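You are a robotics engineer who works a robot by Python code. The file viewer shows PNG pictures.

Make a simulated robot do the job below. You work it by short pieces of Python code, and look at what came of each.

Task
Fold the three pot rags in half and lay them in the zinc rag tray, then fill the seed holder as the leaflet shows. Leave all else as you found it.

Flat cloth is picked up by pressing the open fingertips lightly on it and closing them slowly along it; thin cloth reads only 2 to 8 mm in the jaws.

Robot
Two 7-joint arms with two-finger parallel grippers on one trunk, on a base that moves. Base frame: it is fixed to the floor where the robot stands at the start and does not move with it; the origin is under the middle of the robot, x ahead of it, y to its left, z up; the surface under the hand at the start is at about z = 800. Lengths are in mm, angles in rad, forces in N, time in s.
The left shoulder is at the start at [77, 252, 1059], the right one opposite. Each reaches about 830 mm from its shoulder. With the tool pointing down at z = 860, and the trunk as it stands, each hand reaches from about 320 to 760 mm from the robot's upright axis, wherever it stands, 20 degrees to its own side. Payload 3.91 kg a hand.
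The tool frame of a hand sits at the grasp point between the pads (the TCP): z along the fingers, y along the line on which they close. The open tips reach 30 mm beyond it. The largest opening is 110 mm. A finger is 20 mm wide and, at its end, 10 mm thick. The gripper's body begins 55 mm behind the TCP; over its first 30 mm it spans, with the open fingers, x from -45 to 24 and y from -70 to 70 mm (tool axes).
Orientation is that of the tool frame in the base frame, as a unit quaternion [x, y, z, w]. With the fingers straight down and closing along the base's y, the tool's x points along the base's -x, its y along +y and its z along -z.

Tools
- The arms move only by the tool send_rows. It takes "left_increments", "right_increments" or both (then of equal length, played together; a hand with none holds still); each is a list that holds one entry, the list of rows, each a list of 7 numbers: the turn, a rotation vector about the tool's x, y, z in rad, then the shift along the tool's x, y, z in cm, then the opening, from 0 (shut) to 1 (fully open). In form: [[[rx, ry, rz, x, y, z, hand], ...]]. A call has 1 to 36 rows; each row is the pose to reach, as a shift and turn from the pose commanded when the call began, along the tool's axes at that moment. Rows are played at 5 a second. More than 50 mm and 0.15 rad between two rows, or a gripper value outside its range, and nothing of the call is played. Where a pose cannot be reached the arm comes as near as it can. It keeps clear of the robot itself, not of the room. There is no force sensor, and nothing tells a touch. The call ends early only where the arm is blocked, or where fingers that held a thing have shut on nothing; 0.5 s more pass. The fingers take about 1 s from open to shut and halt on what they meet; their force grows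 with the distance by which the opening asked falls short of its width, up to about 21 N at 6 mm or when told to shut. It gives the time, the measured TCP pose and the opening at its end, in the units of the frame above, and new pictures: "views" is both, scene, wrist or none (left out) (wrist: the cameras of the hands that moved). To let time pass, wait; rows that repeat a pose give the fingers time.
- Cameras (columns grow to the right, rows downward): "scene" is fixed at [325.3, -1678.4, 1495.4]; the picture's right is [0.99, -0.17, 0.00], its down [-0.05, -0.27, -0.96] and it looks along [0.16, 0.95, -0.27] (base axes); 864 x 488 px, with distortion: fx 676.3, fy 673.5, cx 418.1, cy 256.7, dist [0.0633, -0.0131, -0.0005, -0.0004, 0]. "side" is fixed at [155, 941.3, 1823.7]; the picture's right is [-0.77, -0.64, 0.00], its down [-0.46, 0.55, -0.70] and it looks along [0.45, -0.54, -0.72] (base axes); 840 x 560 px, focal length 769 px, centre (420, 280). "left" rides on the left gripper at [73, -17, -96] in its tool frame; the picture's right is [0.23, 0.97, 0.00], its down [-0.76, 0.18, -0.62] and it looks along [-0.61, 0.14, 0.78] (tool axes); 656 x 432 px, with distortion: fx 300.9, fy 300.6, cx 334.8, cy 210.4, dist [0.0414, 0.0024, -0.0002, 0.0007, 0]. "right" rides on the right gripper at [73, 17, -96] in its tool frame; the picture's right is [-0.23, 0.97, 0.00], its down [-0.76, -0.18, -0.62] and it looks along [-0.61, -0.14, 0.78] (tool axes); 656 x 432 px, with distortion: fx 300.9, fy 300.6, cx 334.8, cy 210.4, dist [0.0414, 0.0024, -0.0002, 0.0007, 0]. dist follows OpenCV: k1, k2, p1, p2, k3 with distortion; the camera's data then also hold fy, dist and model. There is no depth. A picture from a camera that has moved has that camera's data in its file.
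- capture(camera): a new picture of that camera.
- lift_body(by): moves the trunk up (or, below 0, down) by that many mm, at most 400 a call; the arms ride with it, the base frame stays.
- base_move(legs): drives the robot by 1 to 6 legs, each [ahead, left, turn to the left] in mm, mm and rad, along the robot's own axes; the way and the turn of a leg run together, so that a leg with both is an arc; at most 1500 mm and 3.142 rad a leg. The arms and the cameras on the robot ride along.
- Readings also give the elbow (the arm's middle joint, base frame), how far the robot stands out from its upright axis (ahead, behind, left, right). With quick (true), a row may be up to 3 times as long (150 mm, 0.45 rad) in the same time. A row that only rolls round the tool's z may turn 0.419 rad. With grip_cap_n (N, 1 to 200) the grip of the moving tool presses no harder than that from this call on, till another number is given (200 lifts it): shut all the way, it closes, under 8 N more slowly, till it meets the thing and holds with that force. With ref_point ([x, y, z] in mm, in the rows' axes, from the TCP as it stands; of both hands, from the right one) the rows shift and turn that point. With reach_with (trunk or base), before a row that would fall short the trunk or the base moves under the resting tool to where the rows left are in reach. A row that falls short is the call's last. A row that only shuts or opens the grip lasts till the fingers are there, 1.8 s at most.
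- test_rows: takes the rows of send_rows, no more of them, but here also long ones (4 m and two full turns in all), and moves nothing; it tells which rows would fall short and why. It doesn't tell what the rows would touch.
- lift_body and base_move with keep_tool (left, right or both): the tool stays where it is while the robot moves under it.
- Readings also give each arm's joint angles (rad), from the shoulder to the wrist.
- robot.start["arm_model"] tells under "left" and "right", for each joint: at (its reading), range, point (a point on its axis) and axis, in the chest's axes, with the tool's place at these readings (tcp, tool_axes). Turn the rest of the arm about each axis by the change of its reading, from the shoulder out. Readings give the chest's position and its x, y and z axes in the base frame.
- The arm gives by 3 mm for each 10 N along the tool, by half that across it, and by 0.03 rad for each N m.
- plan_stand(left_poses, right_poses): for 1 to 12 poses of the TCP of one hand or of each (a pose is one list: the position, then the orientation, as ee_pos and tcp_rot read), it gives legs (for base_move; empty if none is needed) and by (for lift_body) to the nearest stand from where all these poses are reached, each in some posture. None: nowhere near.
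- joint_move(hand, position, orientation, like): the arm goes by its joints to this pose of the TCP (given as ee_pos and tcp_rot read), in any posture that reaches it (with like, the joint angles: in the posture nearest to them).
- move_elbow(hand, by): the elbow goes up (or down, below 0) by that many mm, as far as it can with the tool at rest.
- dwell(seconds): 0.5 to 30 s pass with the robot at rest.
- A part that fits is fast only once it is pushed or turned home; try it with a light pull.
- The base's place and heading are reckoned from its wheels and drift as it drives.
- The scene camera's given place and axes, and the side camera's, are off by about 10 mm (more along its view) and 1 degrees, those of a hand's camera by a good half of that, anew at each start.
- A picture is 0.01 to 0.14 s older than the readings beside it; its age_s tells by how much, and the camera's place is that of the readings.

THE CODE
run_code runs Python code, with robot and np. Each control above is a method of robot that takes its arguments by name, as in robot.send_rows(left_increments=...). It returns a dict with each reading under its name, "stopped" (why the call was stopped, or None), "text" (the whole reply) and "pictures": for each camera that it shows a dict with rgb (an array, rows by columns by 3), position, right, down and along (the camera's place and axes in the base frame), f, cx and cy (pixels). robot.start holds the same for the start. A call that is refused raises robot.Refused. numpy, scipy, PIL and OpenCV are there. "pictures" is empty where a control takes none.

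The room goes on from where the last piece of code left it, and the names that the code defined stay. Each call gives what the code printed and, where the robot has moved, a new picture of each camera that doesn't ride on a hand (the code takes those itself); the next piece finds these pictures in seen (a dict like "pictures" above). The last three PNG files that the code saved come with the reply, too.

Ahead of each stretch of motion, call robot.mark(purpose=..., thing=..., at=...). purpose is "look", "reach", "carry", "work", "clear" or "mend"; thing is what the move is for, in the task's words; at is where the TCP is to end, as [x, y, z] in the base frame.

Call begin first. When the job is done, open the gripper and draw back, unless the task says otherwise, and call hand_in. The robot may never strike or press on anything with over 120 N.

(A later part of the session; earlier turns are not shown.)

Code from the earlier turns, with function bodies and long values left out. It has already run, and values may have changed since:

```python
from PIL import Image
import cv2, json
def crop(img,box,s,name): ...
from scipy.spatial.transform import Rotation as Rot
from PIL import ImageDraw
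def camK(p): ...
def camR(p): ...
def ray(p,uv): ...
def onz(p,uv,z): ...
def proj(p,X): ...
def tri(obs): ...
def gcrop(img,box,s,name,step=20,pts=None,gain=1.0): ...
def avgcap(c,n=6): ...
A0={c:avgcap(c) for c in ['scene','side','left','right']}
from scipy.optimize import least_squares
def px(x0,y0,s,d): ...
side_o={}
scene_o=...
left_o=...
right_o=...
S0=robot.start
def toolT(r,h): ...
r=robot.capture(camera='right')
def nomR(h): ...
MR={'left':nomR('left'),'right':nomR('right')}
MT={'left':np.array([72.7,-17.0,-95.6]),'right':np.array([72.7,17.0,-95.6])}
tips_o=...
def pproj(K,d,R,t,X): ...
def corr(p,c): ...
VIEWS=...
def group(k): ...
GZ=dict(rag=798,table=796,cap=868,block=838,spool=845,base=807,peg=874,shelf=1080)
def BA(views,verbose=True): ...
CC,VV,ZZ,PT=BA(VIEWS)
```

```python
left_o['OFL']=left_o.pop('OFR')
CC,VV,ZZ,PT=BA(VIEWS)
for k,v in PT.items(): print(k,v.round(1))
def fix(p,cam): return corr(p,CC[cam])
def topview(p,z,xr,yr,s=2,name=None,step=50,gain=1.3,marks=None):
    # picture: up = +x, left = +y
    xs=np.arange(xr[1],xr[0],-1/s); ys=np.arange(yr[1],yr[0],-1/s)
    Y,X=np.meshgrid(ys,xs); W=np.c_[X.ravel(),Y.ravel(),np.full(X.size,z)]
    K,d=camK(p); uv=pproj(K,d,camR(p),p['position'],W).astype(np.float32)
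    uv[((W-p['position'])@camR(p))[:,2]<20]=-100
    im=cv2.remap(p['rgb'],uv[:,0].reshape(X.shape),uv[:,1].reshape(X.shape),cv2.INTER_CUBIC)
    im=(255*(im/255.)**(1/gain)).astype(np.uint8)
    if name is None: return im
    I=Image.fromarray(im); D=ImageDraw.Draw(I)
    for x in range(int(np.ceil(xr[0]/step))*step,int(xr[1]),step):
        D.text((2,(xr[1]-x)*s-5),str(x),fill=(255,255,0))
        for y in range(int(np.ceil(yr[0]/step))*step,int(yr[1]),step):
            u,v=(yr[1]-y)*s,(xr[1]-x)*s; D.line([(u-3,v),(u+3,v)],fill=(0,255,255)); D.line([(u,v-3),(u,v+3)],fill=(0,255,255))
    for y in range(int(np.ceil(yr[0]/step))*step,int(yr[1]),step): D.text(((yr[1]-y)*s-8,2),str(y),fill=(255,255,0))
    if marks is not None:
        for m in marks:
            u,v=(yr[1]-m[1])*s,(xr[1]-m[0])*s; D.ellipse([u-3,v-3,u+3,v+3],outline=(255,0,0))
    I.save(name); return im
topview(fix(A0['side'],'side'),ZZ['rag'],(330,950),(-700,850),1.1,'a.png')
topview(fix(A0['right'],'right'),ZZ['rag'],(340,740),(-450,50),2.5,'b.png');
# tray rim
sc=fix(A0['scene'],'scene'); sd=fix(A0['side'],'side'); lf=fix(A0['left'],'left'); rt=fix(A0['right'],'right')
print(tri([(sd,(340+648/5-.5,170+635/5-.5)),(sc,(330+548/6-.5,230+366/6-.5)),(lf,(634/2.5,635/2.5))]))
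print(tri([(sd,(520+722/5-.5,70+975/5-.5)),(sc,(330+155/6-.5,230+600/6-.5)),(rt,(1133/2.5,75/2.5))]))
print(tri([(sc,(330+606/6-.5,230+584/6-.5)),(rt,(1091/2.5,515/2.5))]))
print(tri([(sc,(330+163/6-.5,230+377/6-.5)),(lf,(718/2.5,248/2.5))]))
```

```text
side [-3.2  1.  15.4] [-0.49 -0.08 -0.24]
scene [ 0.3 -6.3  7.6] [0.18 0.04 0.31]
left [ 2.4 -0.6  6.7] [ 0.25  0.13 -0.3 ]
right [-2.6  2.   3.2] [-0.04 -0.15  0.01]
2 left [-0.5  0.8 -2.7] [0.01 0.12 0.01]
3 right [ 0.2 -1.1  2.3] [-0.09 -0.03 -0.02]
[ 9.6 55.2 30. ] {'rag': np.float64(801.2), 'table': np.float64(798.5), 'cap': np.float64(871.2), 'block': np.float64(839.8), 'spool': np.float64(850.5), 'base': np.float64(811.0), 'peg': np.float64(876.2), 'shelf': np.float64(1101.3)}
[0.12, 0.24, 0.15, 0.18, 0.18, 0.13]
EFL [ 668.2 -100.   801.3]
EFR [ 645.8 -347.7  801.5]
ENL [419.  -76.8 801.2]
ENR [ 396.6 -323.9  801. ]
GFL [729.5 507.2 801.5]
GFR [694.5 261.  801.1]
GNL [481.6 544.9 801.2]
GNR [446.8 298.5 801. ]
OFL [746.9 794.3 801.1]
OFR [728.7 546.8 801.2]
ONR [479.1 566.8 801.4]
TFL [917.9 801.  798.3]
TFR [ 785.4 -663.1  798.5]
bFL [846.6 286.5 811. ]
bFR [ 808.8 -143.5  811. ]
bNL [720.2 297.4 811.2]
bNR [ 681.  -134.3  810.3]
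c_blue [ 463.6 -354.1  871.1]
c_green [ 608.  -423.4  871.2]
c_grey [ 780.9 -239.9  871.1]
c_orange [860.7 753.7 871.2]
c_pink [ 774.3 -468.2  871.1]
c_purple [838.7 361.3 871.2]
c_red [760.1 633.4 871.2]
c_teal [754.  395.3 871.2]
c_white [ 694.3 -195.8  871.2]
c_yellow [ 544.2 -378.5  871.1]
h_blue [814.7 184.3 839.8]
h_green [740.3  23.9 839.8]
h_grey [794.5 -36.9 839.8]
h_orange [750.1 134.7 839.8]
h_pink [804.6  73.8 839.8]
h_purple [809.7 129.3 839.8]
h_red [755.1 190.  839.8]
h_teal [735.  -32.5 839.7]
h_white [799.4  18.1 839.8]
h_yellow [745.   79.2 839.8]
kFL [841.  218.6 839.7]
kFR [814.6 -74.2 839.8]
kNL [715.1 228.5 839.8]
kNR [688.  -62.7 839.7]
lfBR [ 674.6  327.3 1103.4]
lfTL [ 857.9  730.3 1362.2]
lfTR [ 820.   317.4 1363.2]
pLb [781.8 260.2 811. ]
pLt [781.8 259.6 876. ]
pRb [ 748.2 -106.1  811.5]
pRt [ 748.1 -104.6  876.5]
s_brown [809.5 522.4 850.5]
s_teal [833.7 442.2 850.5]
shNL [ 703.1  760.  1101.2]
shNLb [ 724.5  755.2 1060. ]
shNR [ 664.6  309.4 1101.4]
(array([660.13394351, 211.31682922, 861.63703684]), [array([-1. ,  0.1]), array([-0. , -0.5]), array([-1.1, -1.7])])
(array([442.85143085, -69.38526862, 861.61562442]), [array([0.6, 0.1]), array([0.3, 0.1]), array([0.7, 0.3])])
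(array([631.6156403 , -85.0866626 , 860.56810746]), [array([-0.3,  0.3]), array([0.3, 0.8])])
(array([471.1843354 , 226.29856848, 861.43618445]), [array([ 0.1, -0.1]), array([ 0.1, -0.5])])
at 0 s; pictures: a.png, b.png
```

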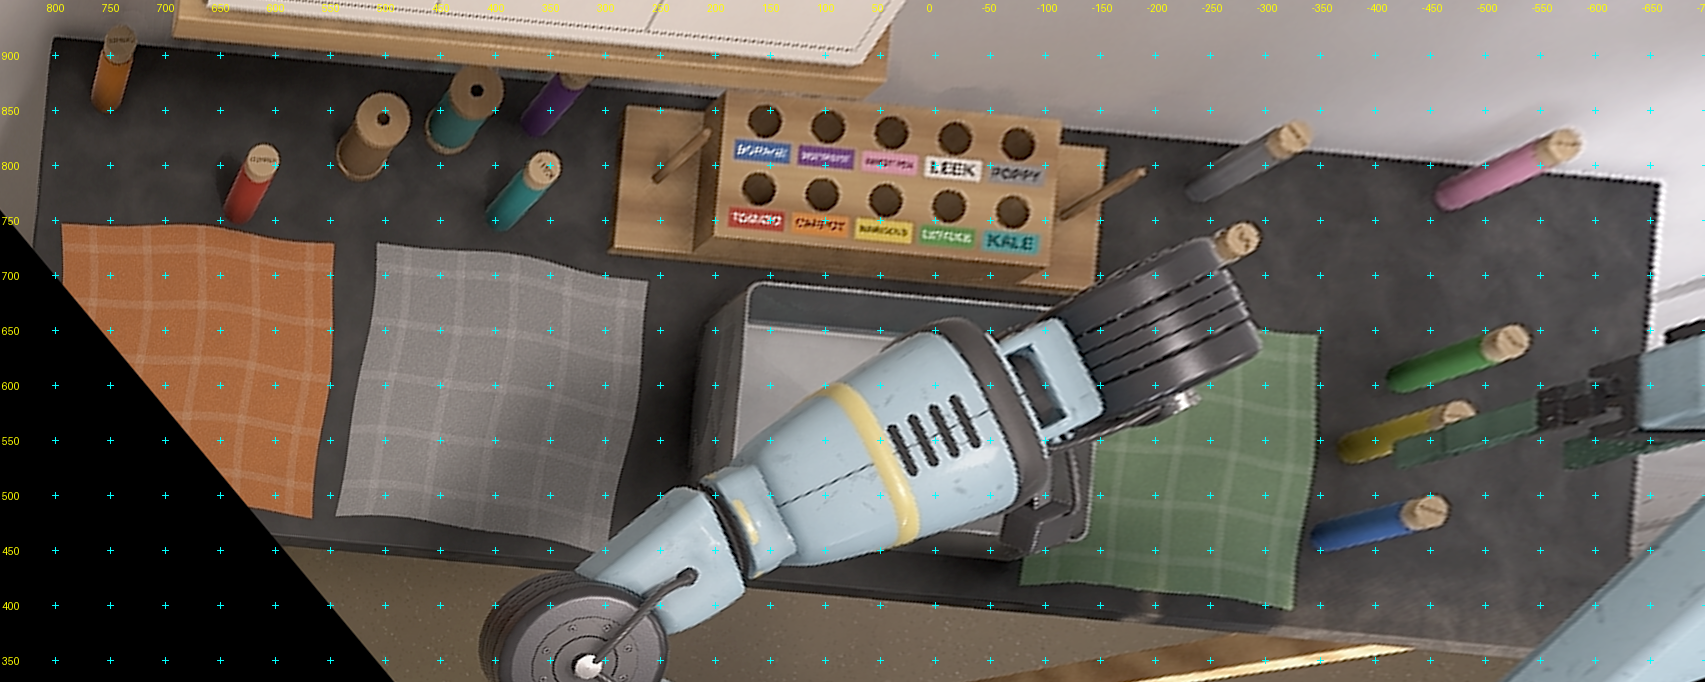

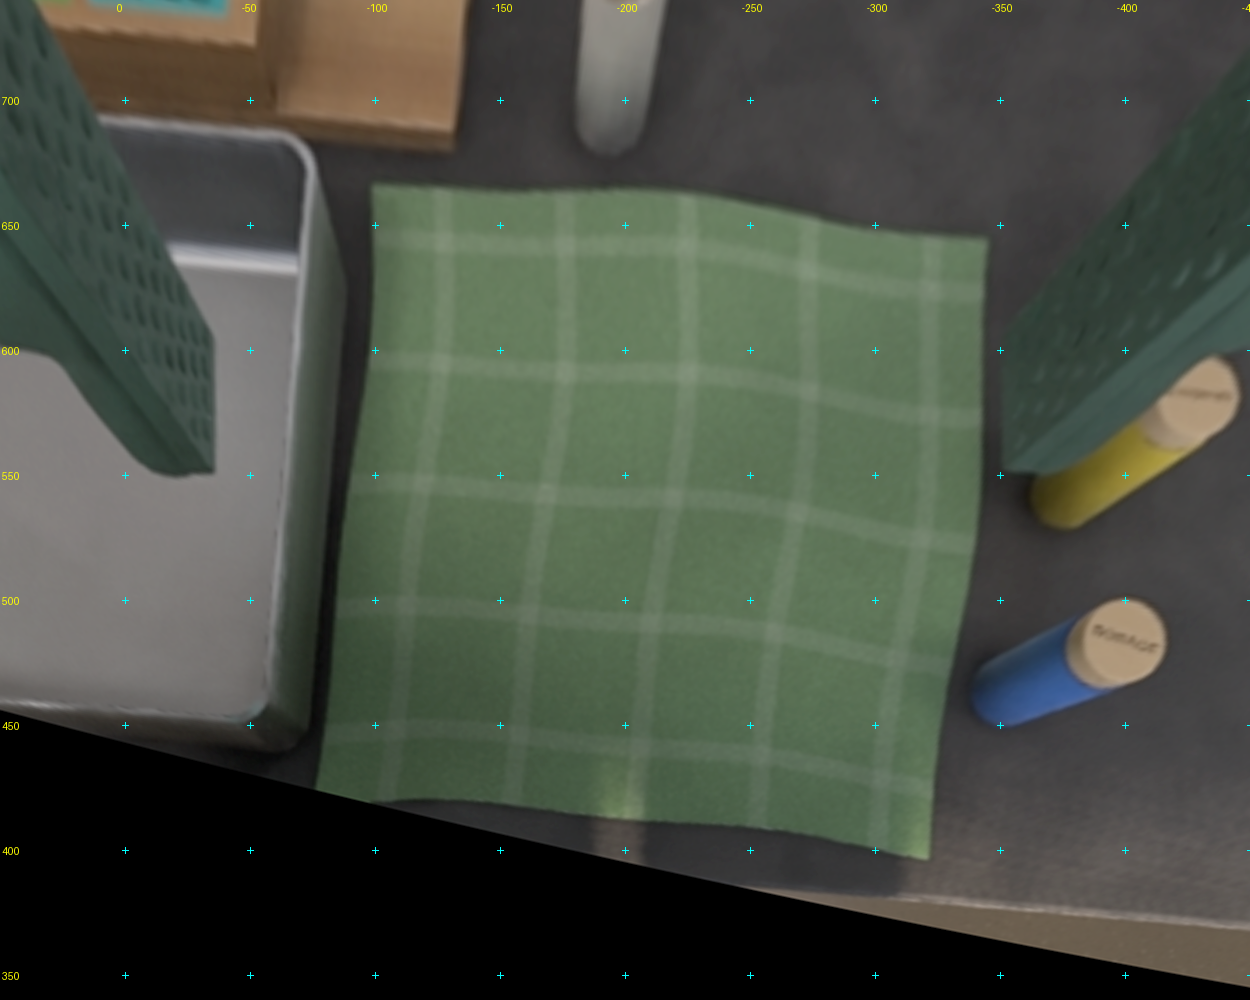

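```python
AM=S0['arm_model']
def fk(h,q,chest):
    m=AM[h]; R=np.eye(3); t=np.zeros(3); pts=[];axs=[]
    for i in range(7):
        a=np.array(m['axis'][i]); a=a/np.linalg.norm(a); p=np.array(m['point'][i])
        pts.append(R@p+t); axs.append(R@a)
        Ri=Rot.from_rotvec(a*(q[i]-m['at'][i])).as_matrix()
        t=R@(p-Ri@p)+t; R=R@Ri
    cp,cR=chest
    T=np.array(m['tool_axes']).T
    return cp+cR@(R@np.array(m['tcp'])+t), cR@R@T, np.array([cp+cR@p for p in pts]), np.array([cR@a for a in axs])
def chest_of(r): return np.array(r['chest position']),np.array(r['chest axes']).T
for h in('left','right'):
    t,R,pts,axs=fk(h,S0[h+'_joint angles'],chest_of(S0)); print(t.round(1),R.round(3),pts.round(0))
def ik(h,pos,R,chest,q0,w=0.02):
    lo,hi=np.array(AM[h]['range']).T
    def f(q):
        t,Rq,_,_=fk(h,q,chest); return np.r_[(t-pos)/100,Rot.from_matrix(R.T@Rq).as_rotvec(),w*(q-q0)*.05]
    s=least_squares(f,np.clip(q0,lo+.011,hi-.011),bounds=(lo+.01,hi-.01))
    e=f(s.x); return s.x,np.linalg.norm(e[:3])*100,np.linalg.norm(e[3:6])
TH=np.arctan2(PT['TFL'][0]-PT['TFR'][0],PT['TFL'][1]-PT['TFR'][1]); print('table angle',np.degrees(TH))
U=np.array([np.cos(TH),-np.sin(TH),0]); V=np.array([np.sin(TH),np.cos(TH),0]); Zv=np.array([0,0,1.])
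def uv(p): p=np.array(p,float); return np.array([p@U,p@V,p[2]])
def xy(u,v,z): return u*U+v*V+z*Zv
for k,v in PT.items(): print(k,uv(v).round(1),end='; ')
print()
print('shelf back',uv(onz(sc,(200+1432/5,90+568/5),1101)))
def onv(p,px_,v):
    o,d=ray(p,px_); return o+d*(v-o@V)/(d@V)
for n,q in dict(sh_under=(1085,608),sh_back_under=(1430,603),br_front_top=(1266,607),br_front_bot=(1268,698),br_back_bot=(1416,697)).items():
    print(n,[uv(onv(sc,(200+q[0]/5,90+q[1]/5),v)).round(0) for v in (368,390,420)])
print('bin',onz(sc,(292,447),0),onz(sc,(262,432),0),onz(sc,(322,432),0),'wall',onz(sc,(200,425),0),onz(sc,(20,435),0))
print('knee',onv(sc,(257,463),-80),onv(sc,(210,345),-120), 'head',onv(sc,(307,138),-100))
print('table near',uv(onz(sc,(339,400),798.5)),uv(onz(sc,(345,300),798.5)),uv(onz(sc,(334,486),798.5)))
gcrop(A0['scene'],(0,240,432,488),3.5,'a.png',gain=1.6)
gcrop(A0['side'],(600,0,840,560),2.5,'b.png',gain=1.6)
```

```text
[ 451.8  261.1 1020.8] [[-1.    -0.004  0.002]
 [-0.004  1.    -0.007]
 [-0.002 -0.007 -1.   ]] [[  77.  182. 1059.]
 [  77.  252. 1059.]
 [ 139.  330. 1059.]
 [ 305.  496. 1073.]
 [ 369.  432. 1121.]
 [ 451.  262. 1211.]
 [ 452.  262. 1156.]]
[ 448.6 -169.7 1062.5] [[-1.    -0.009 -0.004]
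 [-0.009  1.     0.003]
 [ 0.004  0.003 -1.   ]] [[  77. -182. 1059.]
 [  77. -252. 1059.]
 [ 156. -312. 1071.]
 [ 355. -429. 1114.]
 [ 404. -354. 1164.]
 [ 449. -170. 1252.]
 [ 449. -170. 1197.]]
table angle 5.170759328325748
EFL [674.5 -39.4 801.3]; EFR [ 674.5 -288.1  801.5]; ENL [424.2 -38.7 801.2]; ENR [ 424.2 -286.8  801. ]; GFL [680.8 570.9 801.5]; GFR [668.2 322.5 801.1]; GNL [430.5 586.1 801.2]; GNR [418.1 337.5 801. ]; OFL [672.3 858.4 801.1]; OFR [676.5 610.3 801.2]; ONR [426.  607.7 801.4]; TFL [841.9 880.4 798.3]; TFR [ 841.9 -589.6  798.5]; bFL [817.3 361.7 811. ]; bFR [818.4 -70.1 811. ]; bNL [690.5 361.1 811.2]; bNR [690.4 -72.4 810.3]; c_blue [ 493.6 -310.8  871.1]; c_green [ 643.7 -366.8  871.2]; c_grey [ 799.3 -168.6  871.1]; c_orange [789.3 828.2 871.2]; c_pink [ 813.3 -396.6  871.1]; c_purple [802.8 435.4 871.2]; c_red [700.  699.3 871.2]; c_teal [715.3 461.7 871.2]; c_white [ 709.1 -132.4  871.2]; c_yellow [ 576.1 -327.9  871.1]; h_blue [794.8 257.  839.8]; h_green [735.1  90.5 839.8]; h_grey [794.6  34.8 839.8]; h_orange [734.9 201.8 839.8]; h_pink [794.6 146.  839.8]; h_purple [794.7 201.8 839.8]; h_red [734.9 257.3 839.8]; h_teal [734.9  33.9 839.7]; h_white [794.5  90.  839.8]; h_yellow [734.8 146.  839.8]; kFL [817.9 293.5 839.7]; kFR [818.   -0.5 839.8]; kNL [691.6 292.  839.8]; kNR [690.9  -0.5 839.7]; lfBR [ 642.3  386.8 1103.4]; lfTL [ 788.6  804.6 1362.2]; lfTR [ 788.   390.1 1363.2]; pLb [755.2 329.6 811. ]; pLt [755.2 329.  876. ]; pRb [754.7 -38.2 811.5]; pRt [754.5 -36.8 876.5]; s_brown [759.2 593.3 850.5]; s_teal [790.4 515.5 850.5]; shNL [ 631.7  820.3 1101.2]; shNLb [ 653.5  817.5 1060. ]; shNR [ 634.   368.1 1101.4]; 
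shelf back [ 846.97807443  362.73447486 1101.        ]
sh_under [array([ 636.,  368., 1080.]), array([ 638.,  390., 1075.]), array([ 640.,  420., 1069.])]
sh_back_under [array([ 847.,  368., 1078.]), array([ 851.,  390., 1074.]), array([ 857.,  420., 1067.])]
br_front_top [array([ 747.,  368., 1078.]), array([ 750.,  390., 1073.]), array([ 754.,  420., 1067.])]
br_front_bot [array([ 748.,  368., 1021.]), array([ 751.,  390., 1016.]), array([ 755.,  420., 1009.])]
br_back_bot [array([ 840.,  368., 1019.]), array([ 844.,  390., 1014.]), array([ 849.,  420., 1007.])]
bin [236.46180005 852.81451797   0.        ] [110.43037209 997.24801894   0.        ] [360.98404977 948.4135132    0.        ] wall [-155.65332284 1109.73620457    0.        ] [-880.83961166 1176.5931508     0.        ]
knee [181.99324476 -96.79592675 529.39960055] [  98.56146988 -129.40941438  872.87174691] head [ 345.08050847 -131.63583616 1349.74247527]
table near [ 411.21972543 -281.22053067  798.5       ] [409.77614318 382.93312664 798.5       ] [ 412.44285266 -596.06627438  798.5       ]
at 0 s; pictures: a.png, b.png
```

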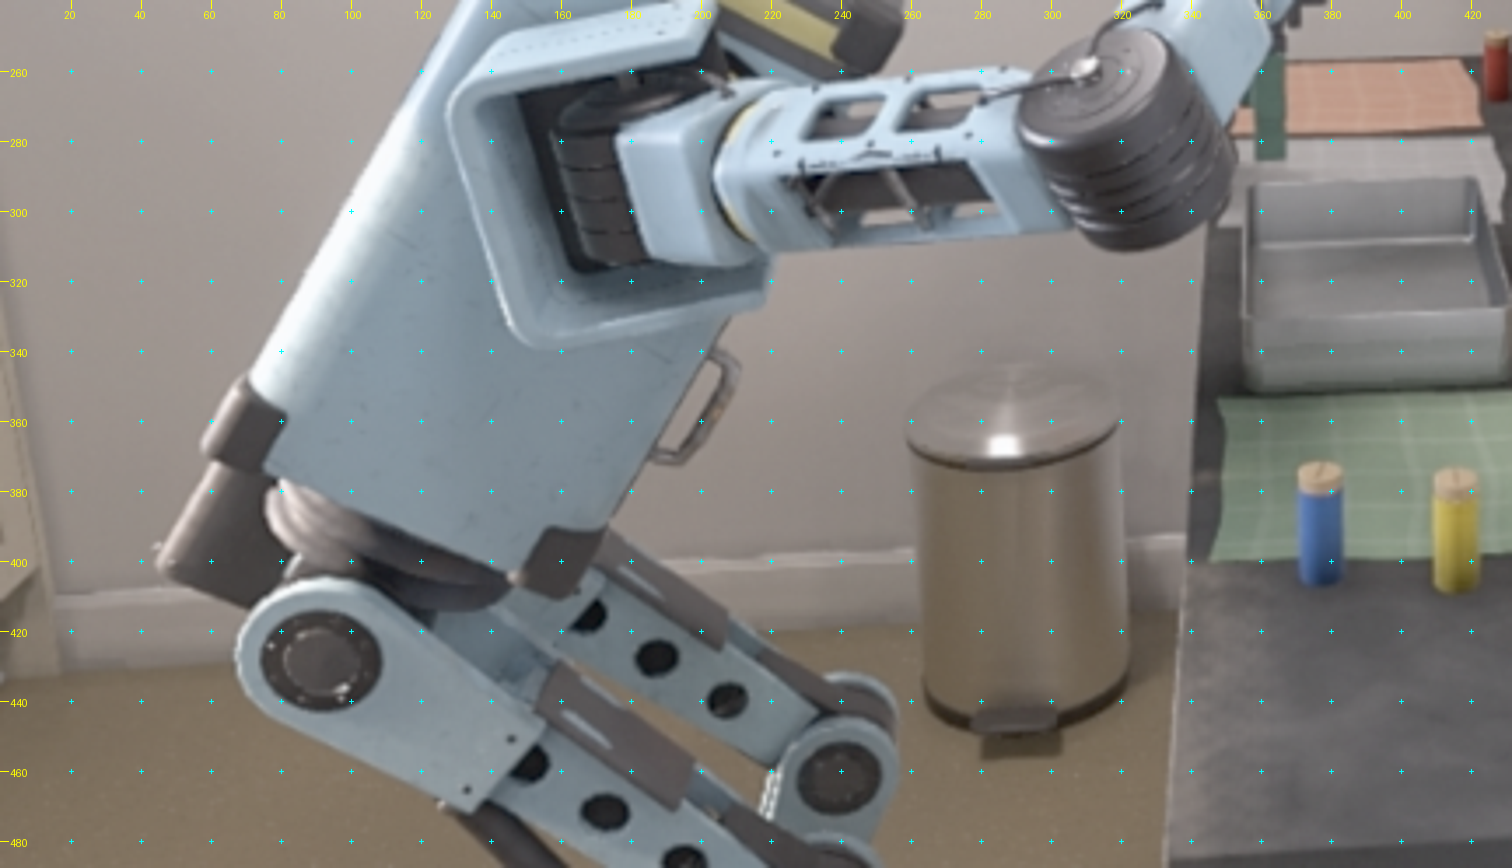

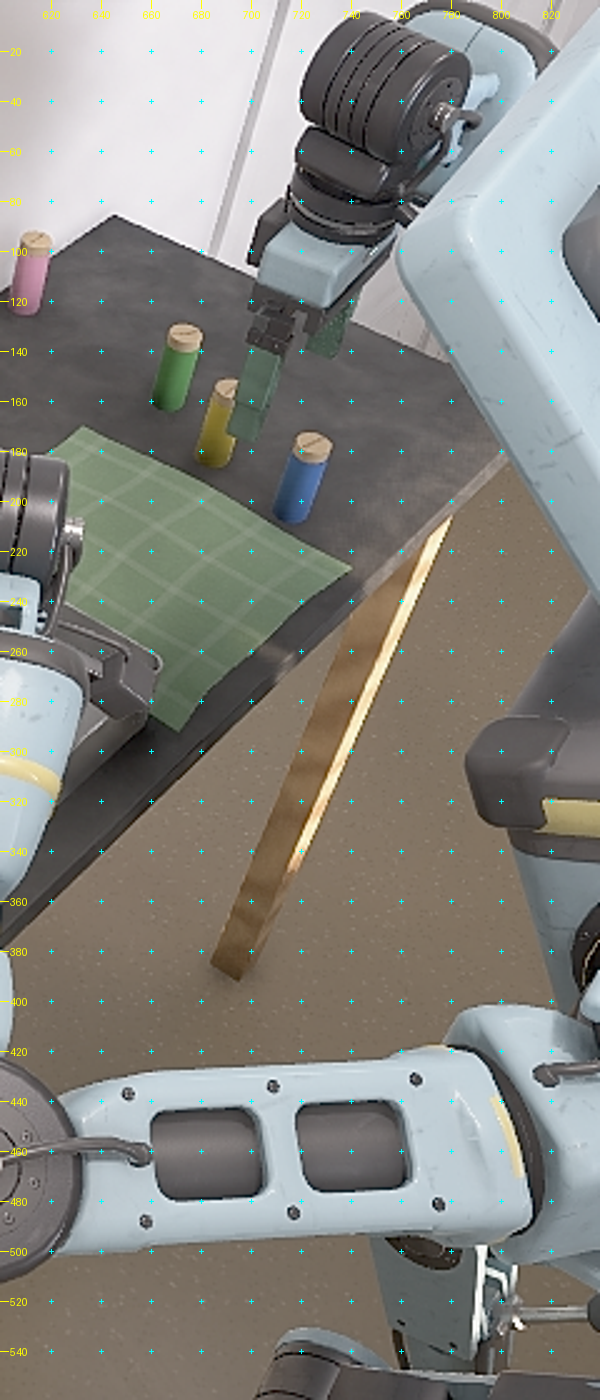

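```python
def Rtool(xdir,tilt=0.,axis=None):
    # fingers down, tool x along xdir; then tilted so that the fingers point toward +U (about V)
    x=np.array(xdir,float); x/=np.linalg.norm(x); z=-Zv; R=np.c_[x,np.cross(z,x),z]
    return Rot.from_rotvec(-(V if axis is None else axis)*tilt).as_matrix()@R
CH0=chest_of(S0)
def chest_at(bx,by,bh,ch=CH0,b0=(-2.9,1.2,0.003)):
    Rz=Rot.from_rotvec([0,0,bh-b0[2]]).as_matrix()
    return np.array([bx,by,0])+Rz@(ch[0]-np.array([b0[0],b0[1],0])),Rz@ch[1]
def sols(h,pos,R,chest,n=14,seed=0):
    rng=np.random.default_rng(seed); lo,hi=np.array(AM[h]['range']).T; out=[]
    for i in range(n):
        q0=np.array(S0[h+'_joint angles'])+rng.normal(0,.5,7); q0[6]=rng.uniform(-3,3)
        q,e,a=ik(h,pos,R,chest,q0)
        if e<1 and a<.01: out.append((np.min(np.minimum(q-lo,hi-q)),q,fk(h,q,chest)[2][3]))
    out.sort(key=lambda s:-s[0]); return out
for h,dv in(('left',100),('right',-100)):
    for sg in(1,-1):
        print(h,'tool x =',sg,'V')
        for nm,(u,v,z) in dict(green=(549,-163,830),lift=(520,-163,1020),over=(480,146,1000),lay=(620,146,840)).items():
            s=sols(h,xy(u,v+dv,z),Rtool(sg*V),CH0,8)
            print('  ',nm,len(s),[(round(a,2),q.round(2).tolist(),e.round(0).tolist()) for a,q,e in s[:2]])
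```

```text
left tool x = 1 V
   green 5 [(np.float64(0.21), [2.14, -0.19, -1.71, 1.0, -1.5, 1.45, 2.67], [398.0, 159.0, 1054.0]), (np.float64(0.2), [1.95, -0.2, -1.38, 1.0, -1.85, 1.65, 2.64], [393.0, 158.0, 1003.0])]
   lift 5 [(np.float64(0.23), [2.48, -0.17, -1.58, 1.04, -1.24, 1.68, 2.7], [382.0, 167.0, 1167.0]), (np.float64(0.23), [2.55, -0.17, -1.69, 1.04, -1.13, 1.62, 2.68], [375.0, 166.0, 1184.0])]
   over 5 [(np.float64(0.36), [2.61, 0.73, -1.79, 1.8, -1.21, 1.59, 2.52], [320.0, 451.0, 1174.0]), (np.float64(0.35), [2.52, 0.74, -1.68, 1.8, -1.26, 1.65, 2.54], [326.0, 454.0, 1155.0])]
   lay 5 [(np.float64(0.56), [2.17, 0.44, -1.73, 1.17, -1.49, 1.45, 2.2], [391.0, 368.0, 1064.0]), (np.float64(0.39), [2.0, 0.44, -1.41, 1.17, -1.72, 1.61, 2.2], [388.0, 368.0, 1021.0])]
left tool x = -1 V
   green 8 [(np.float64(0.21), [2.04, -0.19, -1.54, 1.0, -1.68, 1.56, -0.48], [397.0, 161.0, 1027.0]), (np.float64(0.21), [2.12, -0.19, -1.68, 1.0, -1.53, 1.47, -0.48], [398.0, 160.0, 1049.0])]
   lift 8 [(np.float64(0.23), [2.43, -0.17, -1.49, 1.04, -1.34, 1.74, -0.42], [386.0, 166.0, 1153.0]), (np.float64(0.2), [2.36, -0.18, -1.39, 1.04, -1.45, 1.8, -0.41], [390.0, 164.0, 1135.0])]
   over 8 [(np.float64(0.27), [2.42, 0.74, -1.54, 1.8, -1.32, 1.73, -0.58], [332.0, 455.0, 1133.0]), (np.float64(0.2), [2.32, 0.73, -1.41, 1.8, -1.37, 1.81, -0.56], [339.0, 453.0, 1112.0])]
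   lay 8 [(np.float64(0.53), [2.15, 0.45, -1.68, 1.17, -1.52, 1.47, -0.94], [390.0, 369.0, 1058.0]), (np.float64(0.45), [2.06, 0.45, -1.51, 1.17, -1.65, 1.56, -0.94], [389.0, 370.0, 1035.0])]
right tool x = 1 V
   green 8 [(np.float64(0.64), [2.28, 0.96, -1.87, 1.77, -1.53, 1.37, -0.68], [292.0, -507.0, 1080.0]), (np.float64(0.56), [2.15, 0.97, -1.7, 1.77, -1.59, 1.45, -0.68], [290.0, -510.0, 1058.0])]
   lift 8 [(np.float64(0.24), [2.55, 0.98, -1.65, 1.79, -1.29, 1.77, -0.65], [272.0, -511.0, 1141.0]), (np.float64(0.19), [2.47, 0.98, -1.55, 1.79, -1.32, 1.82, -0.63], [277.0, -511.0, 1128.0])]
   over 8 [(np.float64(0.38), [2.46, 0.21, -1.59, 1.57, -1.25, 1.62, -0.12], [392.0, -291.0, 1164.0]), (np.float64(0.35), [2.43, 0.21, -1.54, 1.57, -1.29, 1.66, -0.1], [395.0, -291.0, 1154.0])]
   lay 8 [(np.float64(0.44), [2.1, 0.04, -1.6, 0.95, -1.59, 1.52, -0.57], [411.0, -235.0, 1045.0]), (np.float64(0.43), [2.17, 0.03, -1.74, 0.95, -1.45, 1.45, -0.57], [411.0, -233.0, 1063.0])]
right tool x = -1 V
   green 5 [(np.float64(0.54), [2.31, 0.95, -1.91, 1.77, -1.51, 1.35, 2.46], [293.0, -506.0, 1085.0]), (np.float64(0.54), [2.14, 0.97, -1.69, 1.77, -1.59, 1.46, 2.46], [290.0, -510.0, 1055.0])]
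   lift 5 [(np.float64(0.29), [2.68, 0.97, -1.82, 1.79, -1.23, 1.7, 2.47], [264.0, -509.0, 1162.0]), (np.float64(0.22), [2.74, 0.95, -1.92, 1.79, -1.2, 1.65, 2.46], [260.0, -507.0, 1174.0])]
   over 5 [(np.float64(0.13), [2.77, 0.14, -1.97, 1.57, -0.93, 1.33, 2.87], [354.0, -272.0, 1246.0]), (np.float64(0.01), [2.96, 0.03, -2.23, 1.57, -0.65, 1.16, 2.7], [318.0, -239.0, 1290.0])]
   lay 5 [(np.float64(0.43), [2.09, 0.04, -1.58, 0.95, -1.61, 1.54, 2.58], [411.0, -235.0, 1042.0]), (np.float64(0.42), [2.22, 0.02, -1.84, 0.95, -1.35, 1.4, 2.56], [410.0, -230.0, 1076.0])]
at 0 s; pictures: none, as the robot has not moved
```

```python
from scipy.interpolate import PchipInterpolator
HS=('left','right')
LAST=dict(S0)
CMD={}
def sync(r,hs=HS):
    for h in hs:
        t,R=toolT(r,h); g=CMD[h][2] if h in CMD else 110.
        CMD[h]=(t,R,g)
sync(S0)
def rows_of(h,poses):
    p0,R0,_=CMD[h]
    return [[float(a) for a in np.r_[Rot.from_matrix(R0.T@R).as_rotvec(),R0.T@(np.array(p)-p0)/10,np.clip(g/110.,0,1)]] for p,R,g in poses]
def report(r,hs=HS):
    print('t',r['time'],'stopped',r['stopped'])
    for h in hs:
        t,R=toolT(r,h); p,Rc,g=CMD[h]
        print(h,'uv',uv(t).round(1),'dev',uv(t-p).round(1),'rot',Rot.from_matrix(R@Rc.T).as_rotvec().round(3),'w',r[h+'_gripper_width'],'q',r[h+'_joint angles'],'elb',uv(r[h+'_elbow']).round(0))
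def test(**kw):
    r=robot.test_rows(**{h+'_increments':[rows_of(h,kw[h])] for h in kw}); print(r['text']); return r
def play(views='none',quiet=False,opts={},**kw):
    global LAST
    n=len(next(iter(kw.values())))
    for i in range(0,n,36):
        last=i+36>=n
        a={h+'_increments':[rows_of(h,kw[h][i:i+36])] for h in kw}
        if last and views!='none': a['views']=views
        r=robot.send_rows(**a,**opts)
        for h in kw:
            p,R,g=kw[h][i:i+36][-1]; CMD[h]=(np.array(p,float),R,g)
        LAST=r
        if r['stopped']:
            print('STOPPED',r['text']); break
    if not quiet: report(r,list(kw))
    return r
def Ryt(yaw,tilt=0.,side=0.):
    # yaw: heading of the tool's x from U, ccw; tilt: fingers toward +U; side: fingers toward +V
    return Rot.from_rotvec(U*side).as_matrix()@Rtool(np.cos(yaw)*U+np.sin(yaw)*V,tilt)
def par(h):
    # current commanded pose as (u,v,z,yaw,tilt,side,g)
    p,R,g=CMD[h]; y0=np.arctan2(R[:,0]@V,R[:,0]@U)
    s=least_squares(lambda a:Rot.from_matrix(R.T@Ryt(*a)).as_rotvec(),[y0,0,0]); return np.r_[uv(p),s.x,g]
def pose(w): return (xy(*w[:3]),Ryt(*w[3:6]),w[6])
def curve(ways,vmax=40.,amax=.13,ease=(True,True),nmin=2,T=None):
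    # ways: dict hand -> list of (u,v,z,yaw,tilt,side,g), same length; smooth path through them
    W={h:np.array(w,float) for h,w in ways.items()}
    def cost(A): d=np.diff(A,axis=0); return np.maximum(np.linalg.norm(d[:,:3],axis=1)/vmax,np.linalg.norm(d[:,3:6],axis=1)/amax)
    c=np.max([cost(A) for A in W.values()],0)+1e-3 if T is None else np.array(T,float)
    t=np.r_[0,np.cumsum(c)]; F={h:PchipInterpolator(t,A) for h,A in W.items()}
    tt=np.linspace(0,t[-1],600)
    s=np.r_[0,np.cumsum(np.max([cost(f(tt)) for f in F.values()],0)+1e-6)] if T is None else tt
    L=s[-1]; n=max(nmin,int(np.ceil(L+ (1.0 if ease[0] else 0)+(1.5 if ease[1] else 0))))
    w=np.ones(n)
    if ease[0]: w[0]=.45; 
    if ease[0] and n>3: w[1]=.8
    if ease[1]: w[-1]=min(w[-1],.25)
    if ease[1] and n>2: w[-2]=min(w[-2],.55)
    if ease[1] and n>4: w[-3]=min(w[-3],.85)
    k=np.interp(np.cumsum(w)/w.sum()*L,s,tt)
    return {h:[pose(x) for x in f(k)] for h,f in F.items()}
D=np.radians
print(par('left').round(3),par('right').round(3))
# left camera inward (yaw 270 deg => from 185 ccw), right camera outward (yaw -90 deg via cw)
l0=par('left'); r0=par('right'); l0[3]%=2*np.pi; r0[3]%=2*np.pi
for nm,yl,yr in(('L in, R out',D(270),D(270)),('L out, R in',D(450),D(90))):
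    # roll directions: left joint7 rises with ccw, right joint7 rises with cw
    if nm[2]=='i': yl,yr=D(270),D(-90)
    else: yl,yr=D(450),D(90)
    L=[[l0[0]+(549-l0[0])*a,l0[1]+(-63-l0[1])*a,1000,l0[3]+(yl-l0[3])*a,0,0,50] for a in(.25,.5,.75,1)]
    Rr=[[r0[0]+(549-r0[0])*a,r0[1]+(-263-r0[1])*a,1000,r0[3]+(yr-r0[3])*a,0,0,50] for a in(.25,.5,.75,1)]
    for u,v,z,tl in[(549,-163,830,0),(549,-163,1025,0),(600,146,1025,0),(610,146,950,0),(525,146,840,.26)]:
        L.append([u,v+100,z,yl,tl,0,0]); Rr.append([u,v-100,z,yr,tl,0,0])
    print(nm); test(left=[pose(w) for w in L],right=[pose(w) for w in Rr])
```

```text
[ 426.665  300.375 1021.2     -3.047    0.005   -0.008  110.   ] [ 462.25  -128.362 1062.6     -3.043   -0.004    0.004  110.   ]
L in, R out
left hand would fall short: row 4, 6 (row 4: the arm would meet the robot's body; short by 11.0 mm and 0.035 rad; another posture of the arm reaches the last pose; with reach_with the robot looks for a place from which the rows are in reach)
right hand would fall short: row 3, 4, 5, 6, 7, 8, 9 (row 3: joint 6, 7 at its end (1 is at the shoulder); short by 16.0 mm and 1.815 rad; another posture of the arm reaches the last pose; with reach_with the robot looks for a place from which the rows are in reach)
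L out, R in
left hand would fall short: row 3, 4, 5, 6, 7, 8, 9 (row 3: joint 7 at its end (1 is at the shoulder); short by 31.0 mm and 1.641 rad; another posture of the arm reaches the last pose; with reach_with the robot looks for a place from which the rows are in reach)
right hand would fall short: row 7, 9 (row 7: the arm would meet the other arm; short by 31.0 mm and 0.0 rad; another posture of the arm reaches the last pose; with reach_with the robot looks for a place from which the rows are in reach)
at 0 s; pictures: scene, side
```

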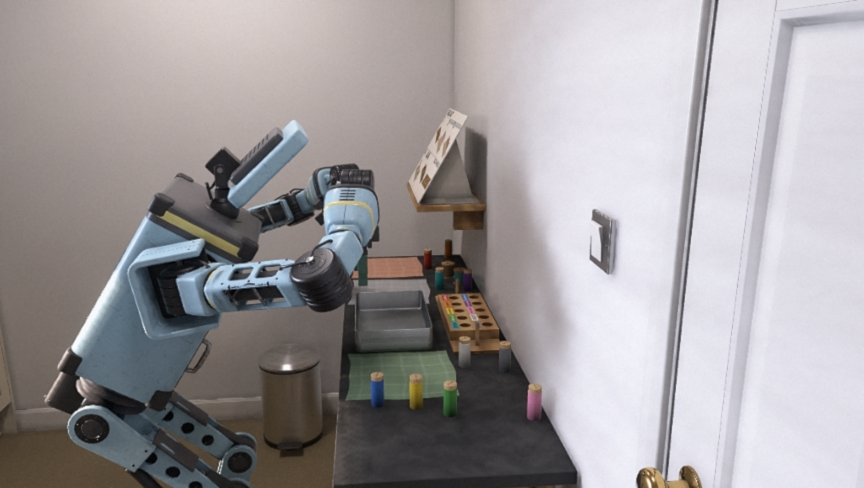

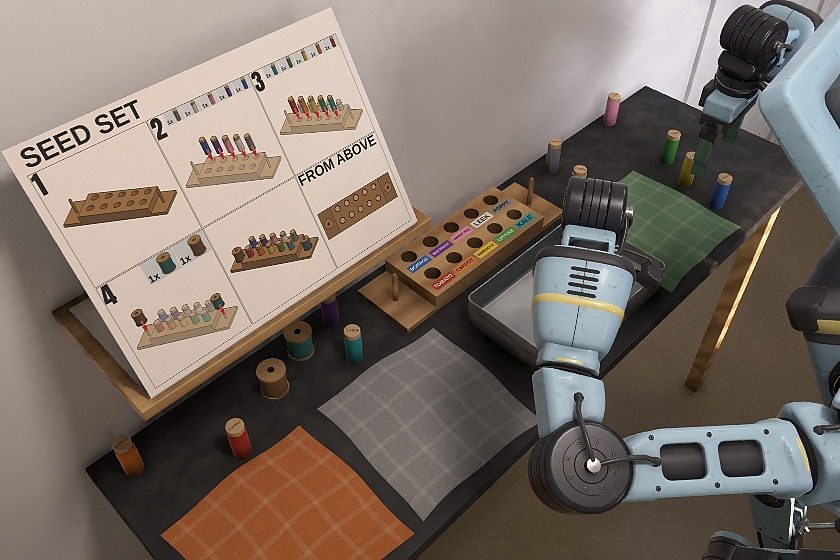

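```python
def rows_of(h,poses):
    p0,R0,_=CMD[h]; out=[]; prev=np.zeros(3)
    for p,R,g in poses:
        rv=Rot.from_matrix(R0.T@R).as_rotvec(); a=np.linalg.norm(rv)
        if a>1e-6:
            alt=rv/a*(a-2*np.pi)
            if np.linalg.norm(alt-prev)<np.linalg.norm(rv-prev): rv=alt
        prev=rv
        out.append([float(a) for a in np.r_[rv,R0.T@(np.array(p)-p0)/10,np.clip(g/110.,0,1)]])
    return out
for nm,yl,yr in(('L in, R out',D(270),D(-90)),('L out, R in',D(450),D(90)),('both out',D(450),D(-90)),('both in',D(270),D(90))):
    L=[[l0[0]+(549-l0[0])*a,l0[1]+(-63-l0[1])*a,1000-80*a,l0[3]+(yl-l0[3])*a,0,0,50] for a in(.25,.5,.75,1)]
    Rr=[[r0[0]+(549-r0[0])*a,r0[1]+(-263-r0[1])*a,1000-80*a,r0[3]+(yr-r0[3])*a,0,0,50] for a in(.25,.5,.75,1)]
    for u,v,z,tl in[(549,-163,830,0),(549,-163,1025,0),(600,146,1025,0),(610,146,950,0),(525,146,840,.26)]:
        L.append([u,v+100,z,yl,tl,0,0]); Rr.append([u,v-100,z,yr,tl,0,0])
    print(nm); test(left=[pose(w) for w in L],right=[pose(w) for w in Rr])
```

```text
L in, R out
left hand would fall short: row 6 (row 6: the arm would meet the robot's body; short by 59.0 mm and 0.0 rad; another posture of the arm reaches the last pose; with reach_with the robot looks for a place from which the rows are in reach)
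L out, R in
left hand would fall short: row 6 (row 6: the arm would meet the robot's body; short by 47.0 mm and 0.0 rad; another posture of the arm reaches the last pose; with reach_with the robot looks for a place from which the rows are in reach)
both out
left hand would fall short: row 6 (row 6: the arm would meet the robot's body; short by 47.0 mm and 0.0 rad; another posture of the arm reaches the last pose; with reach_with the robot looks for a place from which the rows are in reach)
both in
left hand would fall short: row 6 (row 6: the arm would meet the robot's body; short by 59.0 mm and 0.0 rad; another posture of the arm reaches the last pose; with reach_with the robot looks for a place from which the rows are in reach)
at 0 s; pictures: scene, side
```

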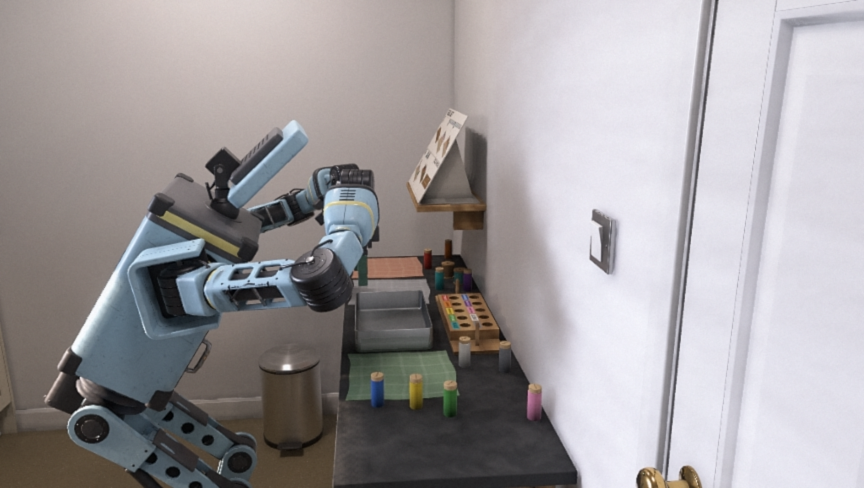

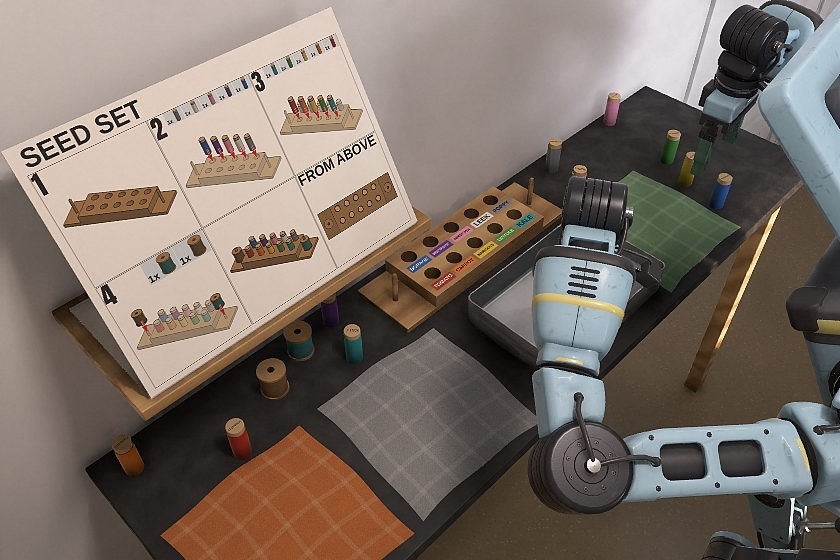

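```python
def emu(ps,bu,bv,bh=0.):
    # poses as they would lie in the present base frame if the robot stood at (bu,bv), heading U turned by bh
    bx,by,b0=LAST['robot x, y, heading']; Rz=Rot.from_rotvec([0,0,b0+TH-bh]).as_matrix()
    return [(Rz@(p-xy(bu,bv,0))+np.array([bx,by,0]),Rz@R,g) for p,R,g in ps]
def lead(yl,yr,u,v,z,sp=100):
    L=[[l0[0]+(u-l0[0])*a,l0[1]+(v+sp-l0[1])*a,1000+(z-1000)*a,l0[3]+(yl-l0[3])*a,0,0,50] for a in(.25,.5,.75,1)]
    Rr=[[r0[0]+(u-r0[0])*a,r0[1]+(v-sp-r0[1])*a,1000+(z-1000)*a,r0[3]+(yr-r0[3])*a,0,0,50] for a in(.25,.5,.75,1)]
    return L,Rr
for nm,yl,yr in(('both in',D(270),D(90)),('L in, R out',D(270),D(-90)),('both out',D(450),D(-90))):
    L,Rr=lead(yl,yr,540,0,900,130)
    sps=list(range(120,40,-5))
    for s in sps: L.append([540,s,900,yl,0,0,50]); Rr.append([540,-s,900,yr,0,0,50])
    print(nm,dict(zip(range(5,30),sps))); test(left=emu([pose(w) for w in L],0,0),right=emu([pose(w) for w in Rr],0,0))
print('----')
for nm,yl,yr in(('both in',D(270),D(90)),('L in, R out',D(270),D(-90)),('L out, R in',D(450),D(90))):
  for st,rag in(((0,-10),(549,-163)),((0,300),(549,454)),((0,560),(551,733))):
    L,Rr=lead(yl,yr,549,st[1],920)
    seq=[(*rag,900,0),(*rag,830,0),(*rag,1020,0)]
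    if st[1]<400: seq+=[(600,146,1020,0),(610,146,950,0),(525,146,840,.26)]
    for u,v,z,tl in seq:
        L.append([u,v+100,z,yl,tl,0,0]); Rr.append([u,v-100,z,yr,tl,0,0])
    for i in range(3):
        L[i][1]=300+st[1]-50*i; Rr[i][1]=-130+st[1]
    print(nm,st); test(left=emu([pose(w) for w in L],*st),right=emu([pose(w) for w in Rr],*st))
```

```text
both in {5: 120, 6: 115, 7: 110, 8: 105, 9: 100, 10: 95, 11: 90, 12: 85, 13: 80, 14: 75, 15: 70, 16: 65, 17: 60, 18: 55, 19: 50, 20: 45}
left hand would fall short: row 18 (row 18: the arm would meet the other arm; short by 4.0 mm and 0.0 rad; another posture of the arm reaches the last pose; with reach_with the robot looks for a place from which the rows are in reach)
L in, R out {5: 120, 6: 115, 7: 110, 8: 105, 9: 100, 10: 95, 11: 90, 12: 85, 13: 80, 14: 75, 15: 70, 16: 65, 17: 60, 18: 55, 19: 50, 20: 45}
every row is in reach
both out {5: 120, 6: 115, 7: 110, 8: 105, 9: 100, 10: 95, 11: 90, 12: 85, 13: 80, 14: 75, 15: 70, 16: 65, 17: 60, 18: 55, 19: 50, 20: 45}
every row is in reach
----
both in (0, -10)
right hand would fall short: row 8 (row 8: the arm would meet the robot's body; short by 4.0 mm and 0.0 rad; another posture of the arm reaches the last pose; with reach_with the robot looks for a place from which the rows are in reach)
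both in (0, 300)
every row is in reach
both in (0, 560)
every row is in reach
L in, R out (0, -10)
right hand would fall short: row 8 (row 8: the arm would meet the robot's body; short by 8.0 mm and 0.0 rad; another posture of the arm reaches the last pose; with reach_with the robot looks for a place from which the rows are in reach)
L in, R out (0, 300)
every row is in reach
L in, R out (0, 560)
every row is in reach
L out, R in (0, -10)
right hand would fall short: row 8 (row 8: the arm would meet the robot's body; short by 4.0 mm and 0.0 rad; another posture of the arm reaches the last pose; with reach_with the robot looks for a place from which the rows are in reach)
L out, R in (0, 300)
every row is in reach
L out, R in (0, 560)
every row is in reach
at 0 s; pictures: scene, side
```

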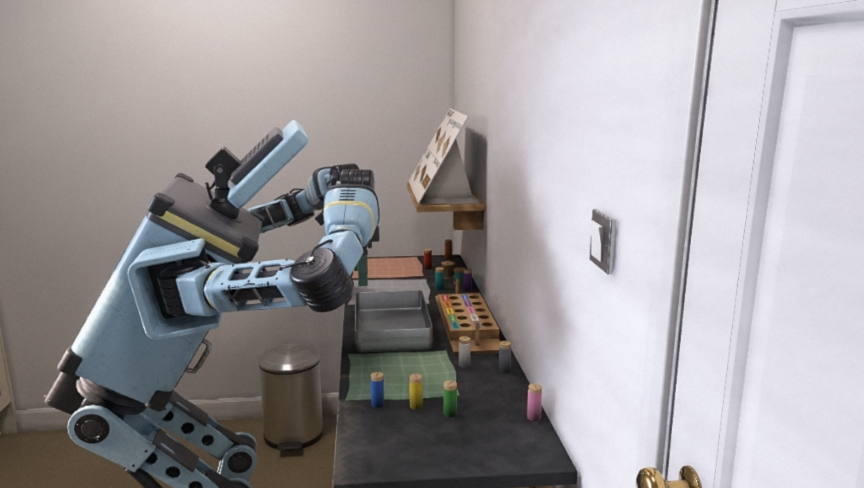

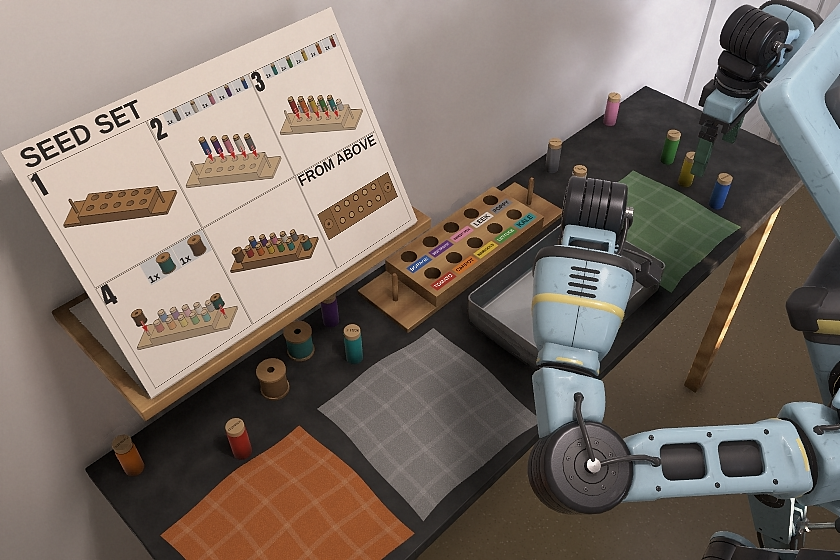

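```python
robot.mark(purpose='reach',thing='green pot rag',at=[float(a) for a in xy(549,-163,830)])
r=robot.base_move(legs=[[0,0,-0.093]]); LAST=r; sync(r); print(r['text'])
l0=par('left'); r0=par('right'); l0[3]%=2*np.pi; r0[3]%=2*np.pi
print(l0,r0)
topview(fix(A0['right'],'right'),ZZ['rag'],(340,740),(-450,50),2.5)
def tv(p,z,ur,vr,s=2,name=None,step=50,gain=1.3,marks=None):
    # top view in table axes: up=+U, left=+V
    q=dict(p); M=np.array([U,V,Zv])
    for k in('position','right','down','along'): q[k]=M@np.array(p[k])
    return topview(q,z,ur,vr,s,name,step,gain,marks)
tv(rt,ZZ['rag'],(400,720),(-350,30),3,'a.png',step=25);
```

```text
time: 1.0
left_ee_pos: [473.7, 219.6, 1021.1]
left_tcp_rot: [0.043, 0.999, -0.004, 0.002]
left_gripper_width: 110.1
left_joint angles: [2.138, 0.899, -1.084, 1.972, -1.365, 2.009, -2.019]
left_elbow: [348.0, 467.1, 1073.1]
right_ee_pos: [432.0, -208.3, 1062.7]
right_tcp_rot: [0.04, 0.999, 0.002, -0.002]
right_gripper_width: 110.1
right_joint angles: [2.29, 0.642, -1.152, 1.876, -1.272, 2.007, -1.822]
right_elbow: [314.9, -459.0, 1114.1]
trunk travel left (down, up): [-321.0, 193.0]
robot x, y, heading: [0.6, 3.1, -0.085]
stands out: [500.0, 310.0, 570.0, 500.0]
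chest position: [60.5, -5.0, 1069.4]
chest axes: [[0.8404, -0.0758, -0.5366], [0.0896, 0.996, -0.0004], [0.5345, -0.0478, 0.8438]]
[ 451.98098741  261.39823454 1021.1           3.14578938    0.0043735    -0.00780281  110.        ] [ 449.01488233 -168.51862047 1062.7           3.15179414   -0.0041966     0.0037949   110.        ]
at 1 s; pictures: scene, side, a.png
```

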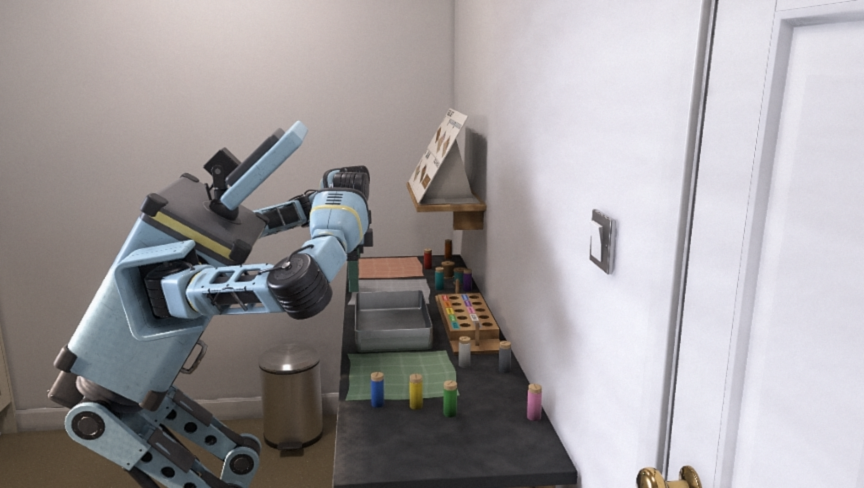

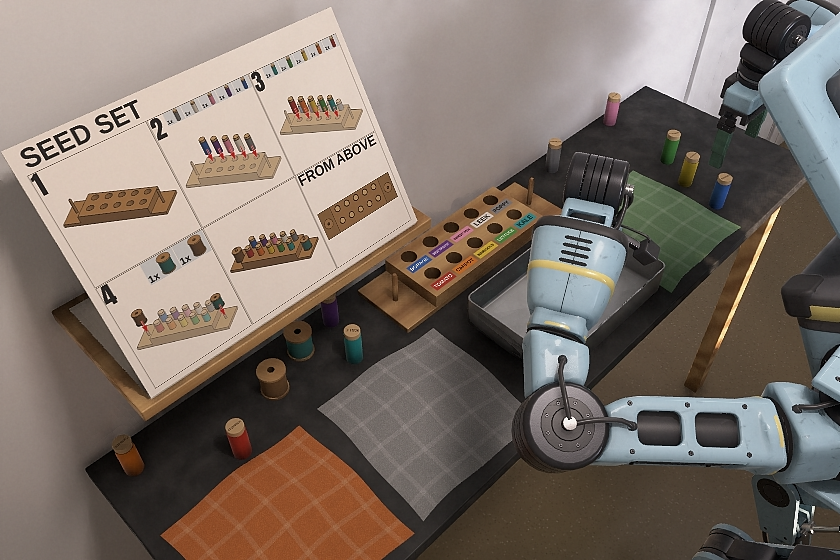

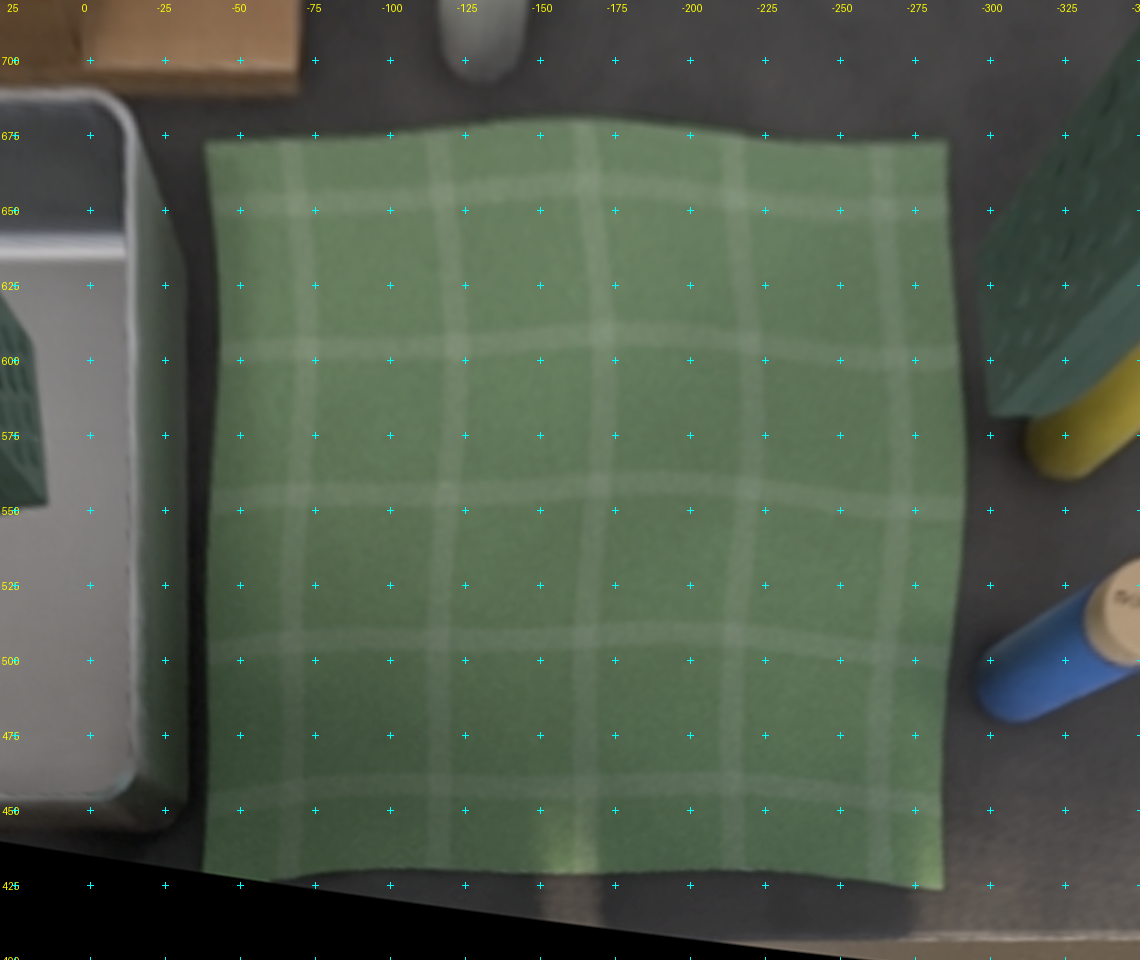

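```python
YL,YR=D(450),D(90)
ways={'left':[l0,[520,90,975,D(330),0,0,70],[551,-62,915,D(435),0,0,52],[551,-68,848,YL,0,0,52]],
      'right':[r0,[500,-225,1000,D(135),0,0,70],[549,-264,920,D(95),0,0,52],[549.5,-266,848,YR,0,0,52]]}
c=curve(ways,amax=.14); print(len(c['left']))
def chk(c):
    for h in c:
        ps=[CMD[h]]+c[h]
        print(h,len(c[h]),'max step',max(np.linalg.norm(a[0]-b[0]) for a,b in zip(ps,ps[1:])).round(1),max(Rot.from_matrix(a[1].T@b[1]).magnitude() for a,b in zip(ps,ps[1:])).round(3))
chk(c)
def testc(c):
    n=len(next(iter(c.values()))); k=int(np.ceil(n/36)); ii=sorted(set(list(range(k-1,n,k))+[n-1]))[-36:]
    return test(**{h:[c[h][i] for i in ii] for h in c})
testc(c)
L=[pose(w) for w in ways['left'][1:]]; Rr=[pose(w) for w in ways['right'][1:]]
for u,v,z,tl in[(550,-167,830,0),(550,-167,1005,0),(575,0,1015,0),(600,146,1000,0),(610,146,950,0),(525,146,840,.26)]:
    L.append(pose([u,v+99,z,YL,tl,0,0])); Rr.append(pose([u,v-99,z,YR,tl,0,0]))
test(left=L,right=Rr);
```

```text
37
Traceback (most recent call last):
  File "code15", line 10, in <module>
    chk(c)
    ~~~^^^
  File "code15", line 9, in chk
    print(h,len(c[h]),'max step',max(np.linalg.norm(a[0]-b[0]) for a,b in zip(ps,ps[1:])).round(1),max(Rot.from_matrix(a[1].T@b[1]).magnitude() for a,b in zip(ps,ps[1:])).round(3))
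                                                                                                   ^^^^^^^^^^^^^^^^^^^^^^^^^^^^^^^^^^^^^^^^^^^^^^^^^^^^^^^^^^^^^^^^^^^^^^^^^^^^^
AttributeError: 'float' object has no attribute 'round'
at 1 s; pictures: none, as the robot has not moved
```

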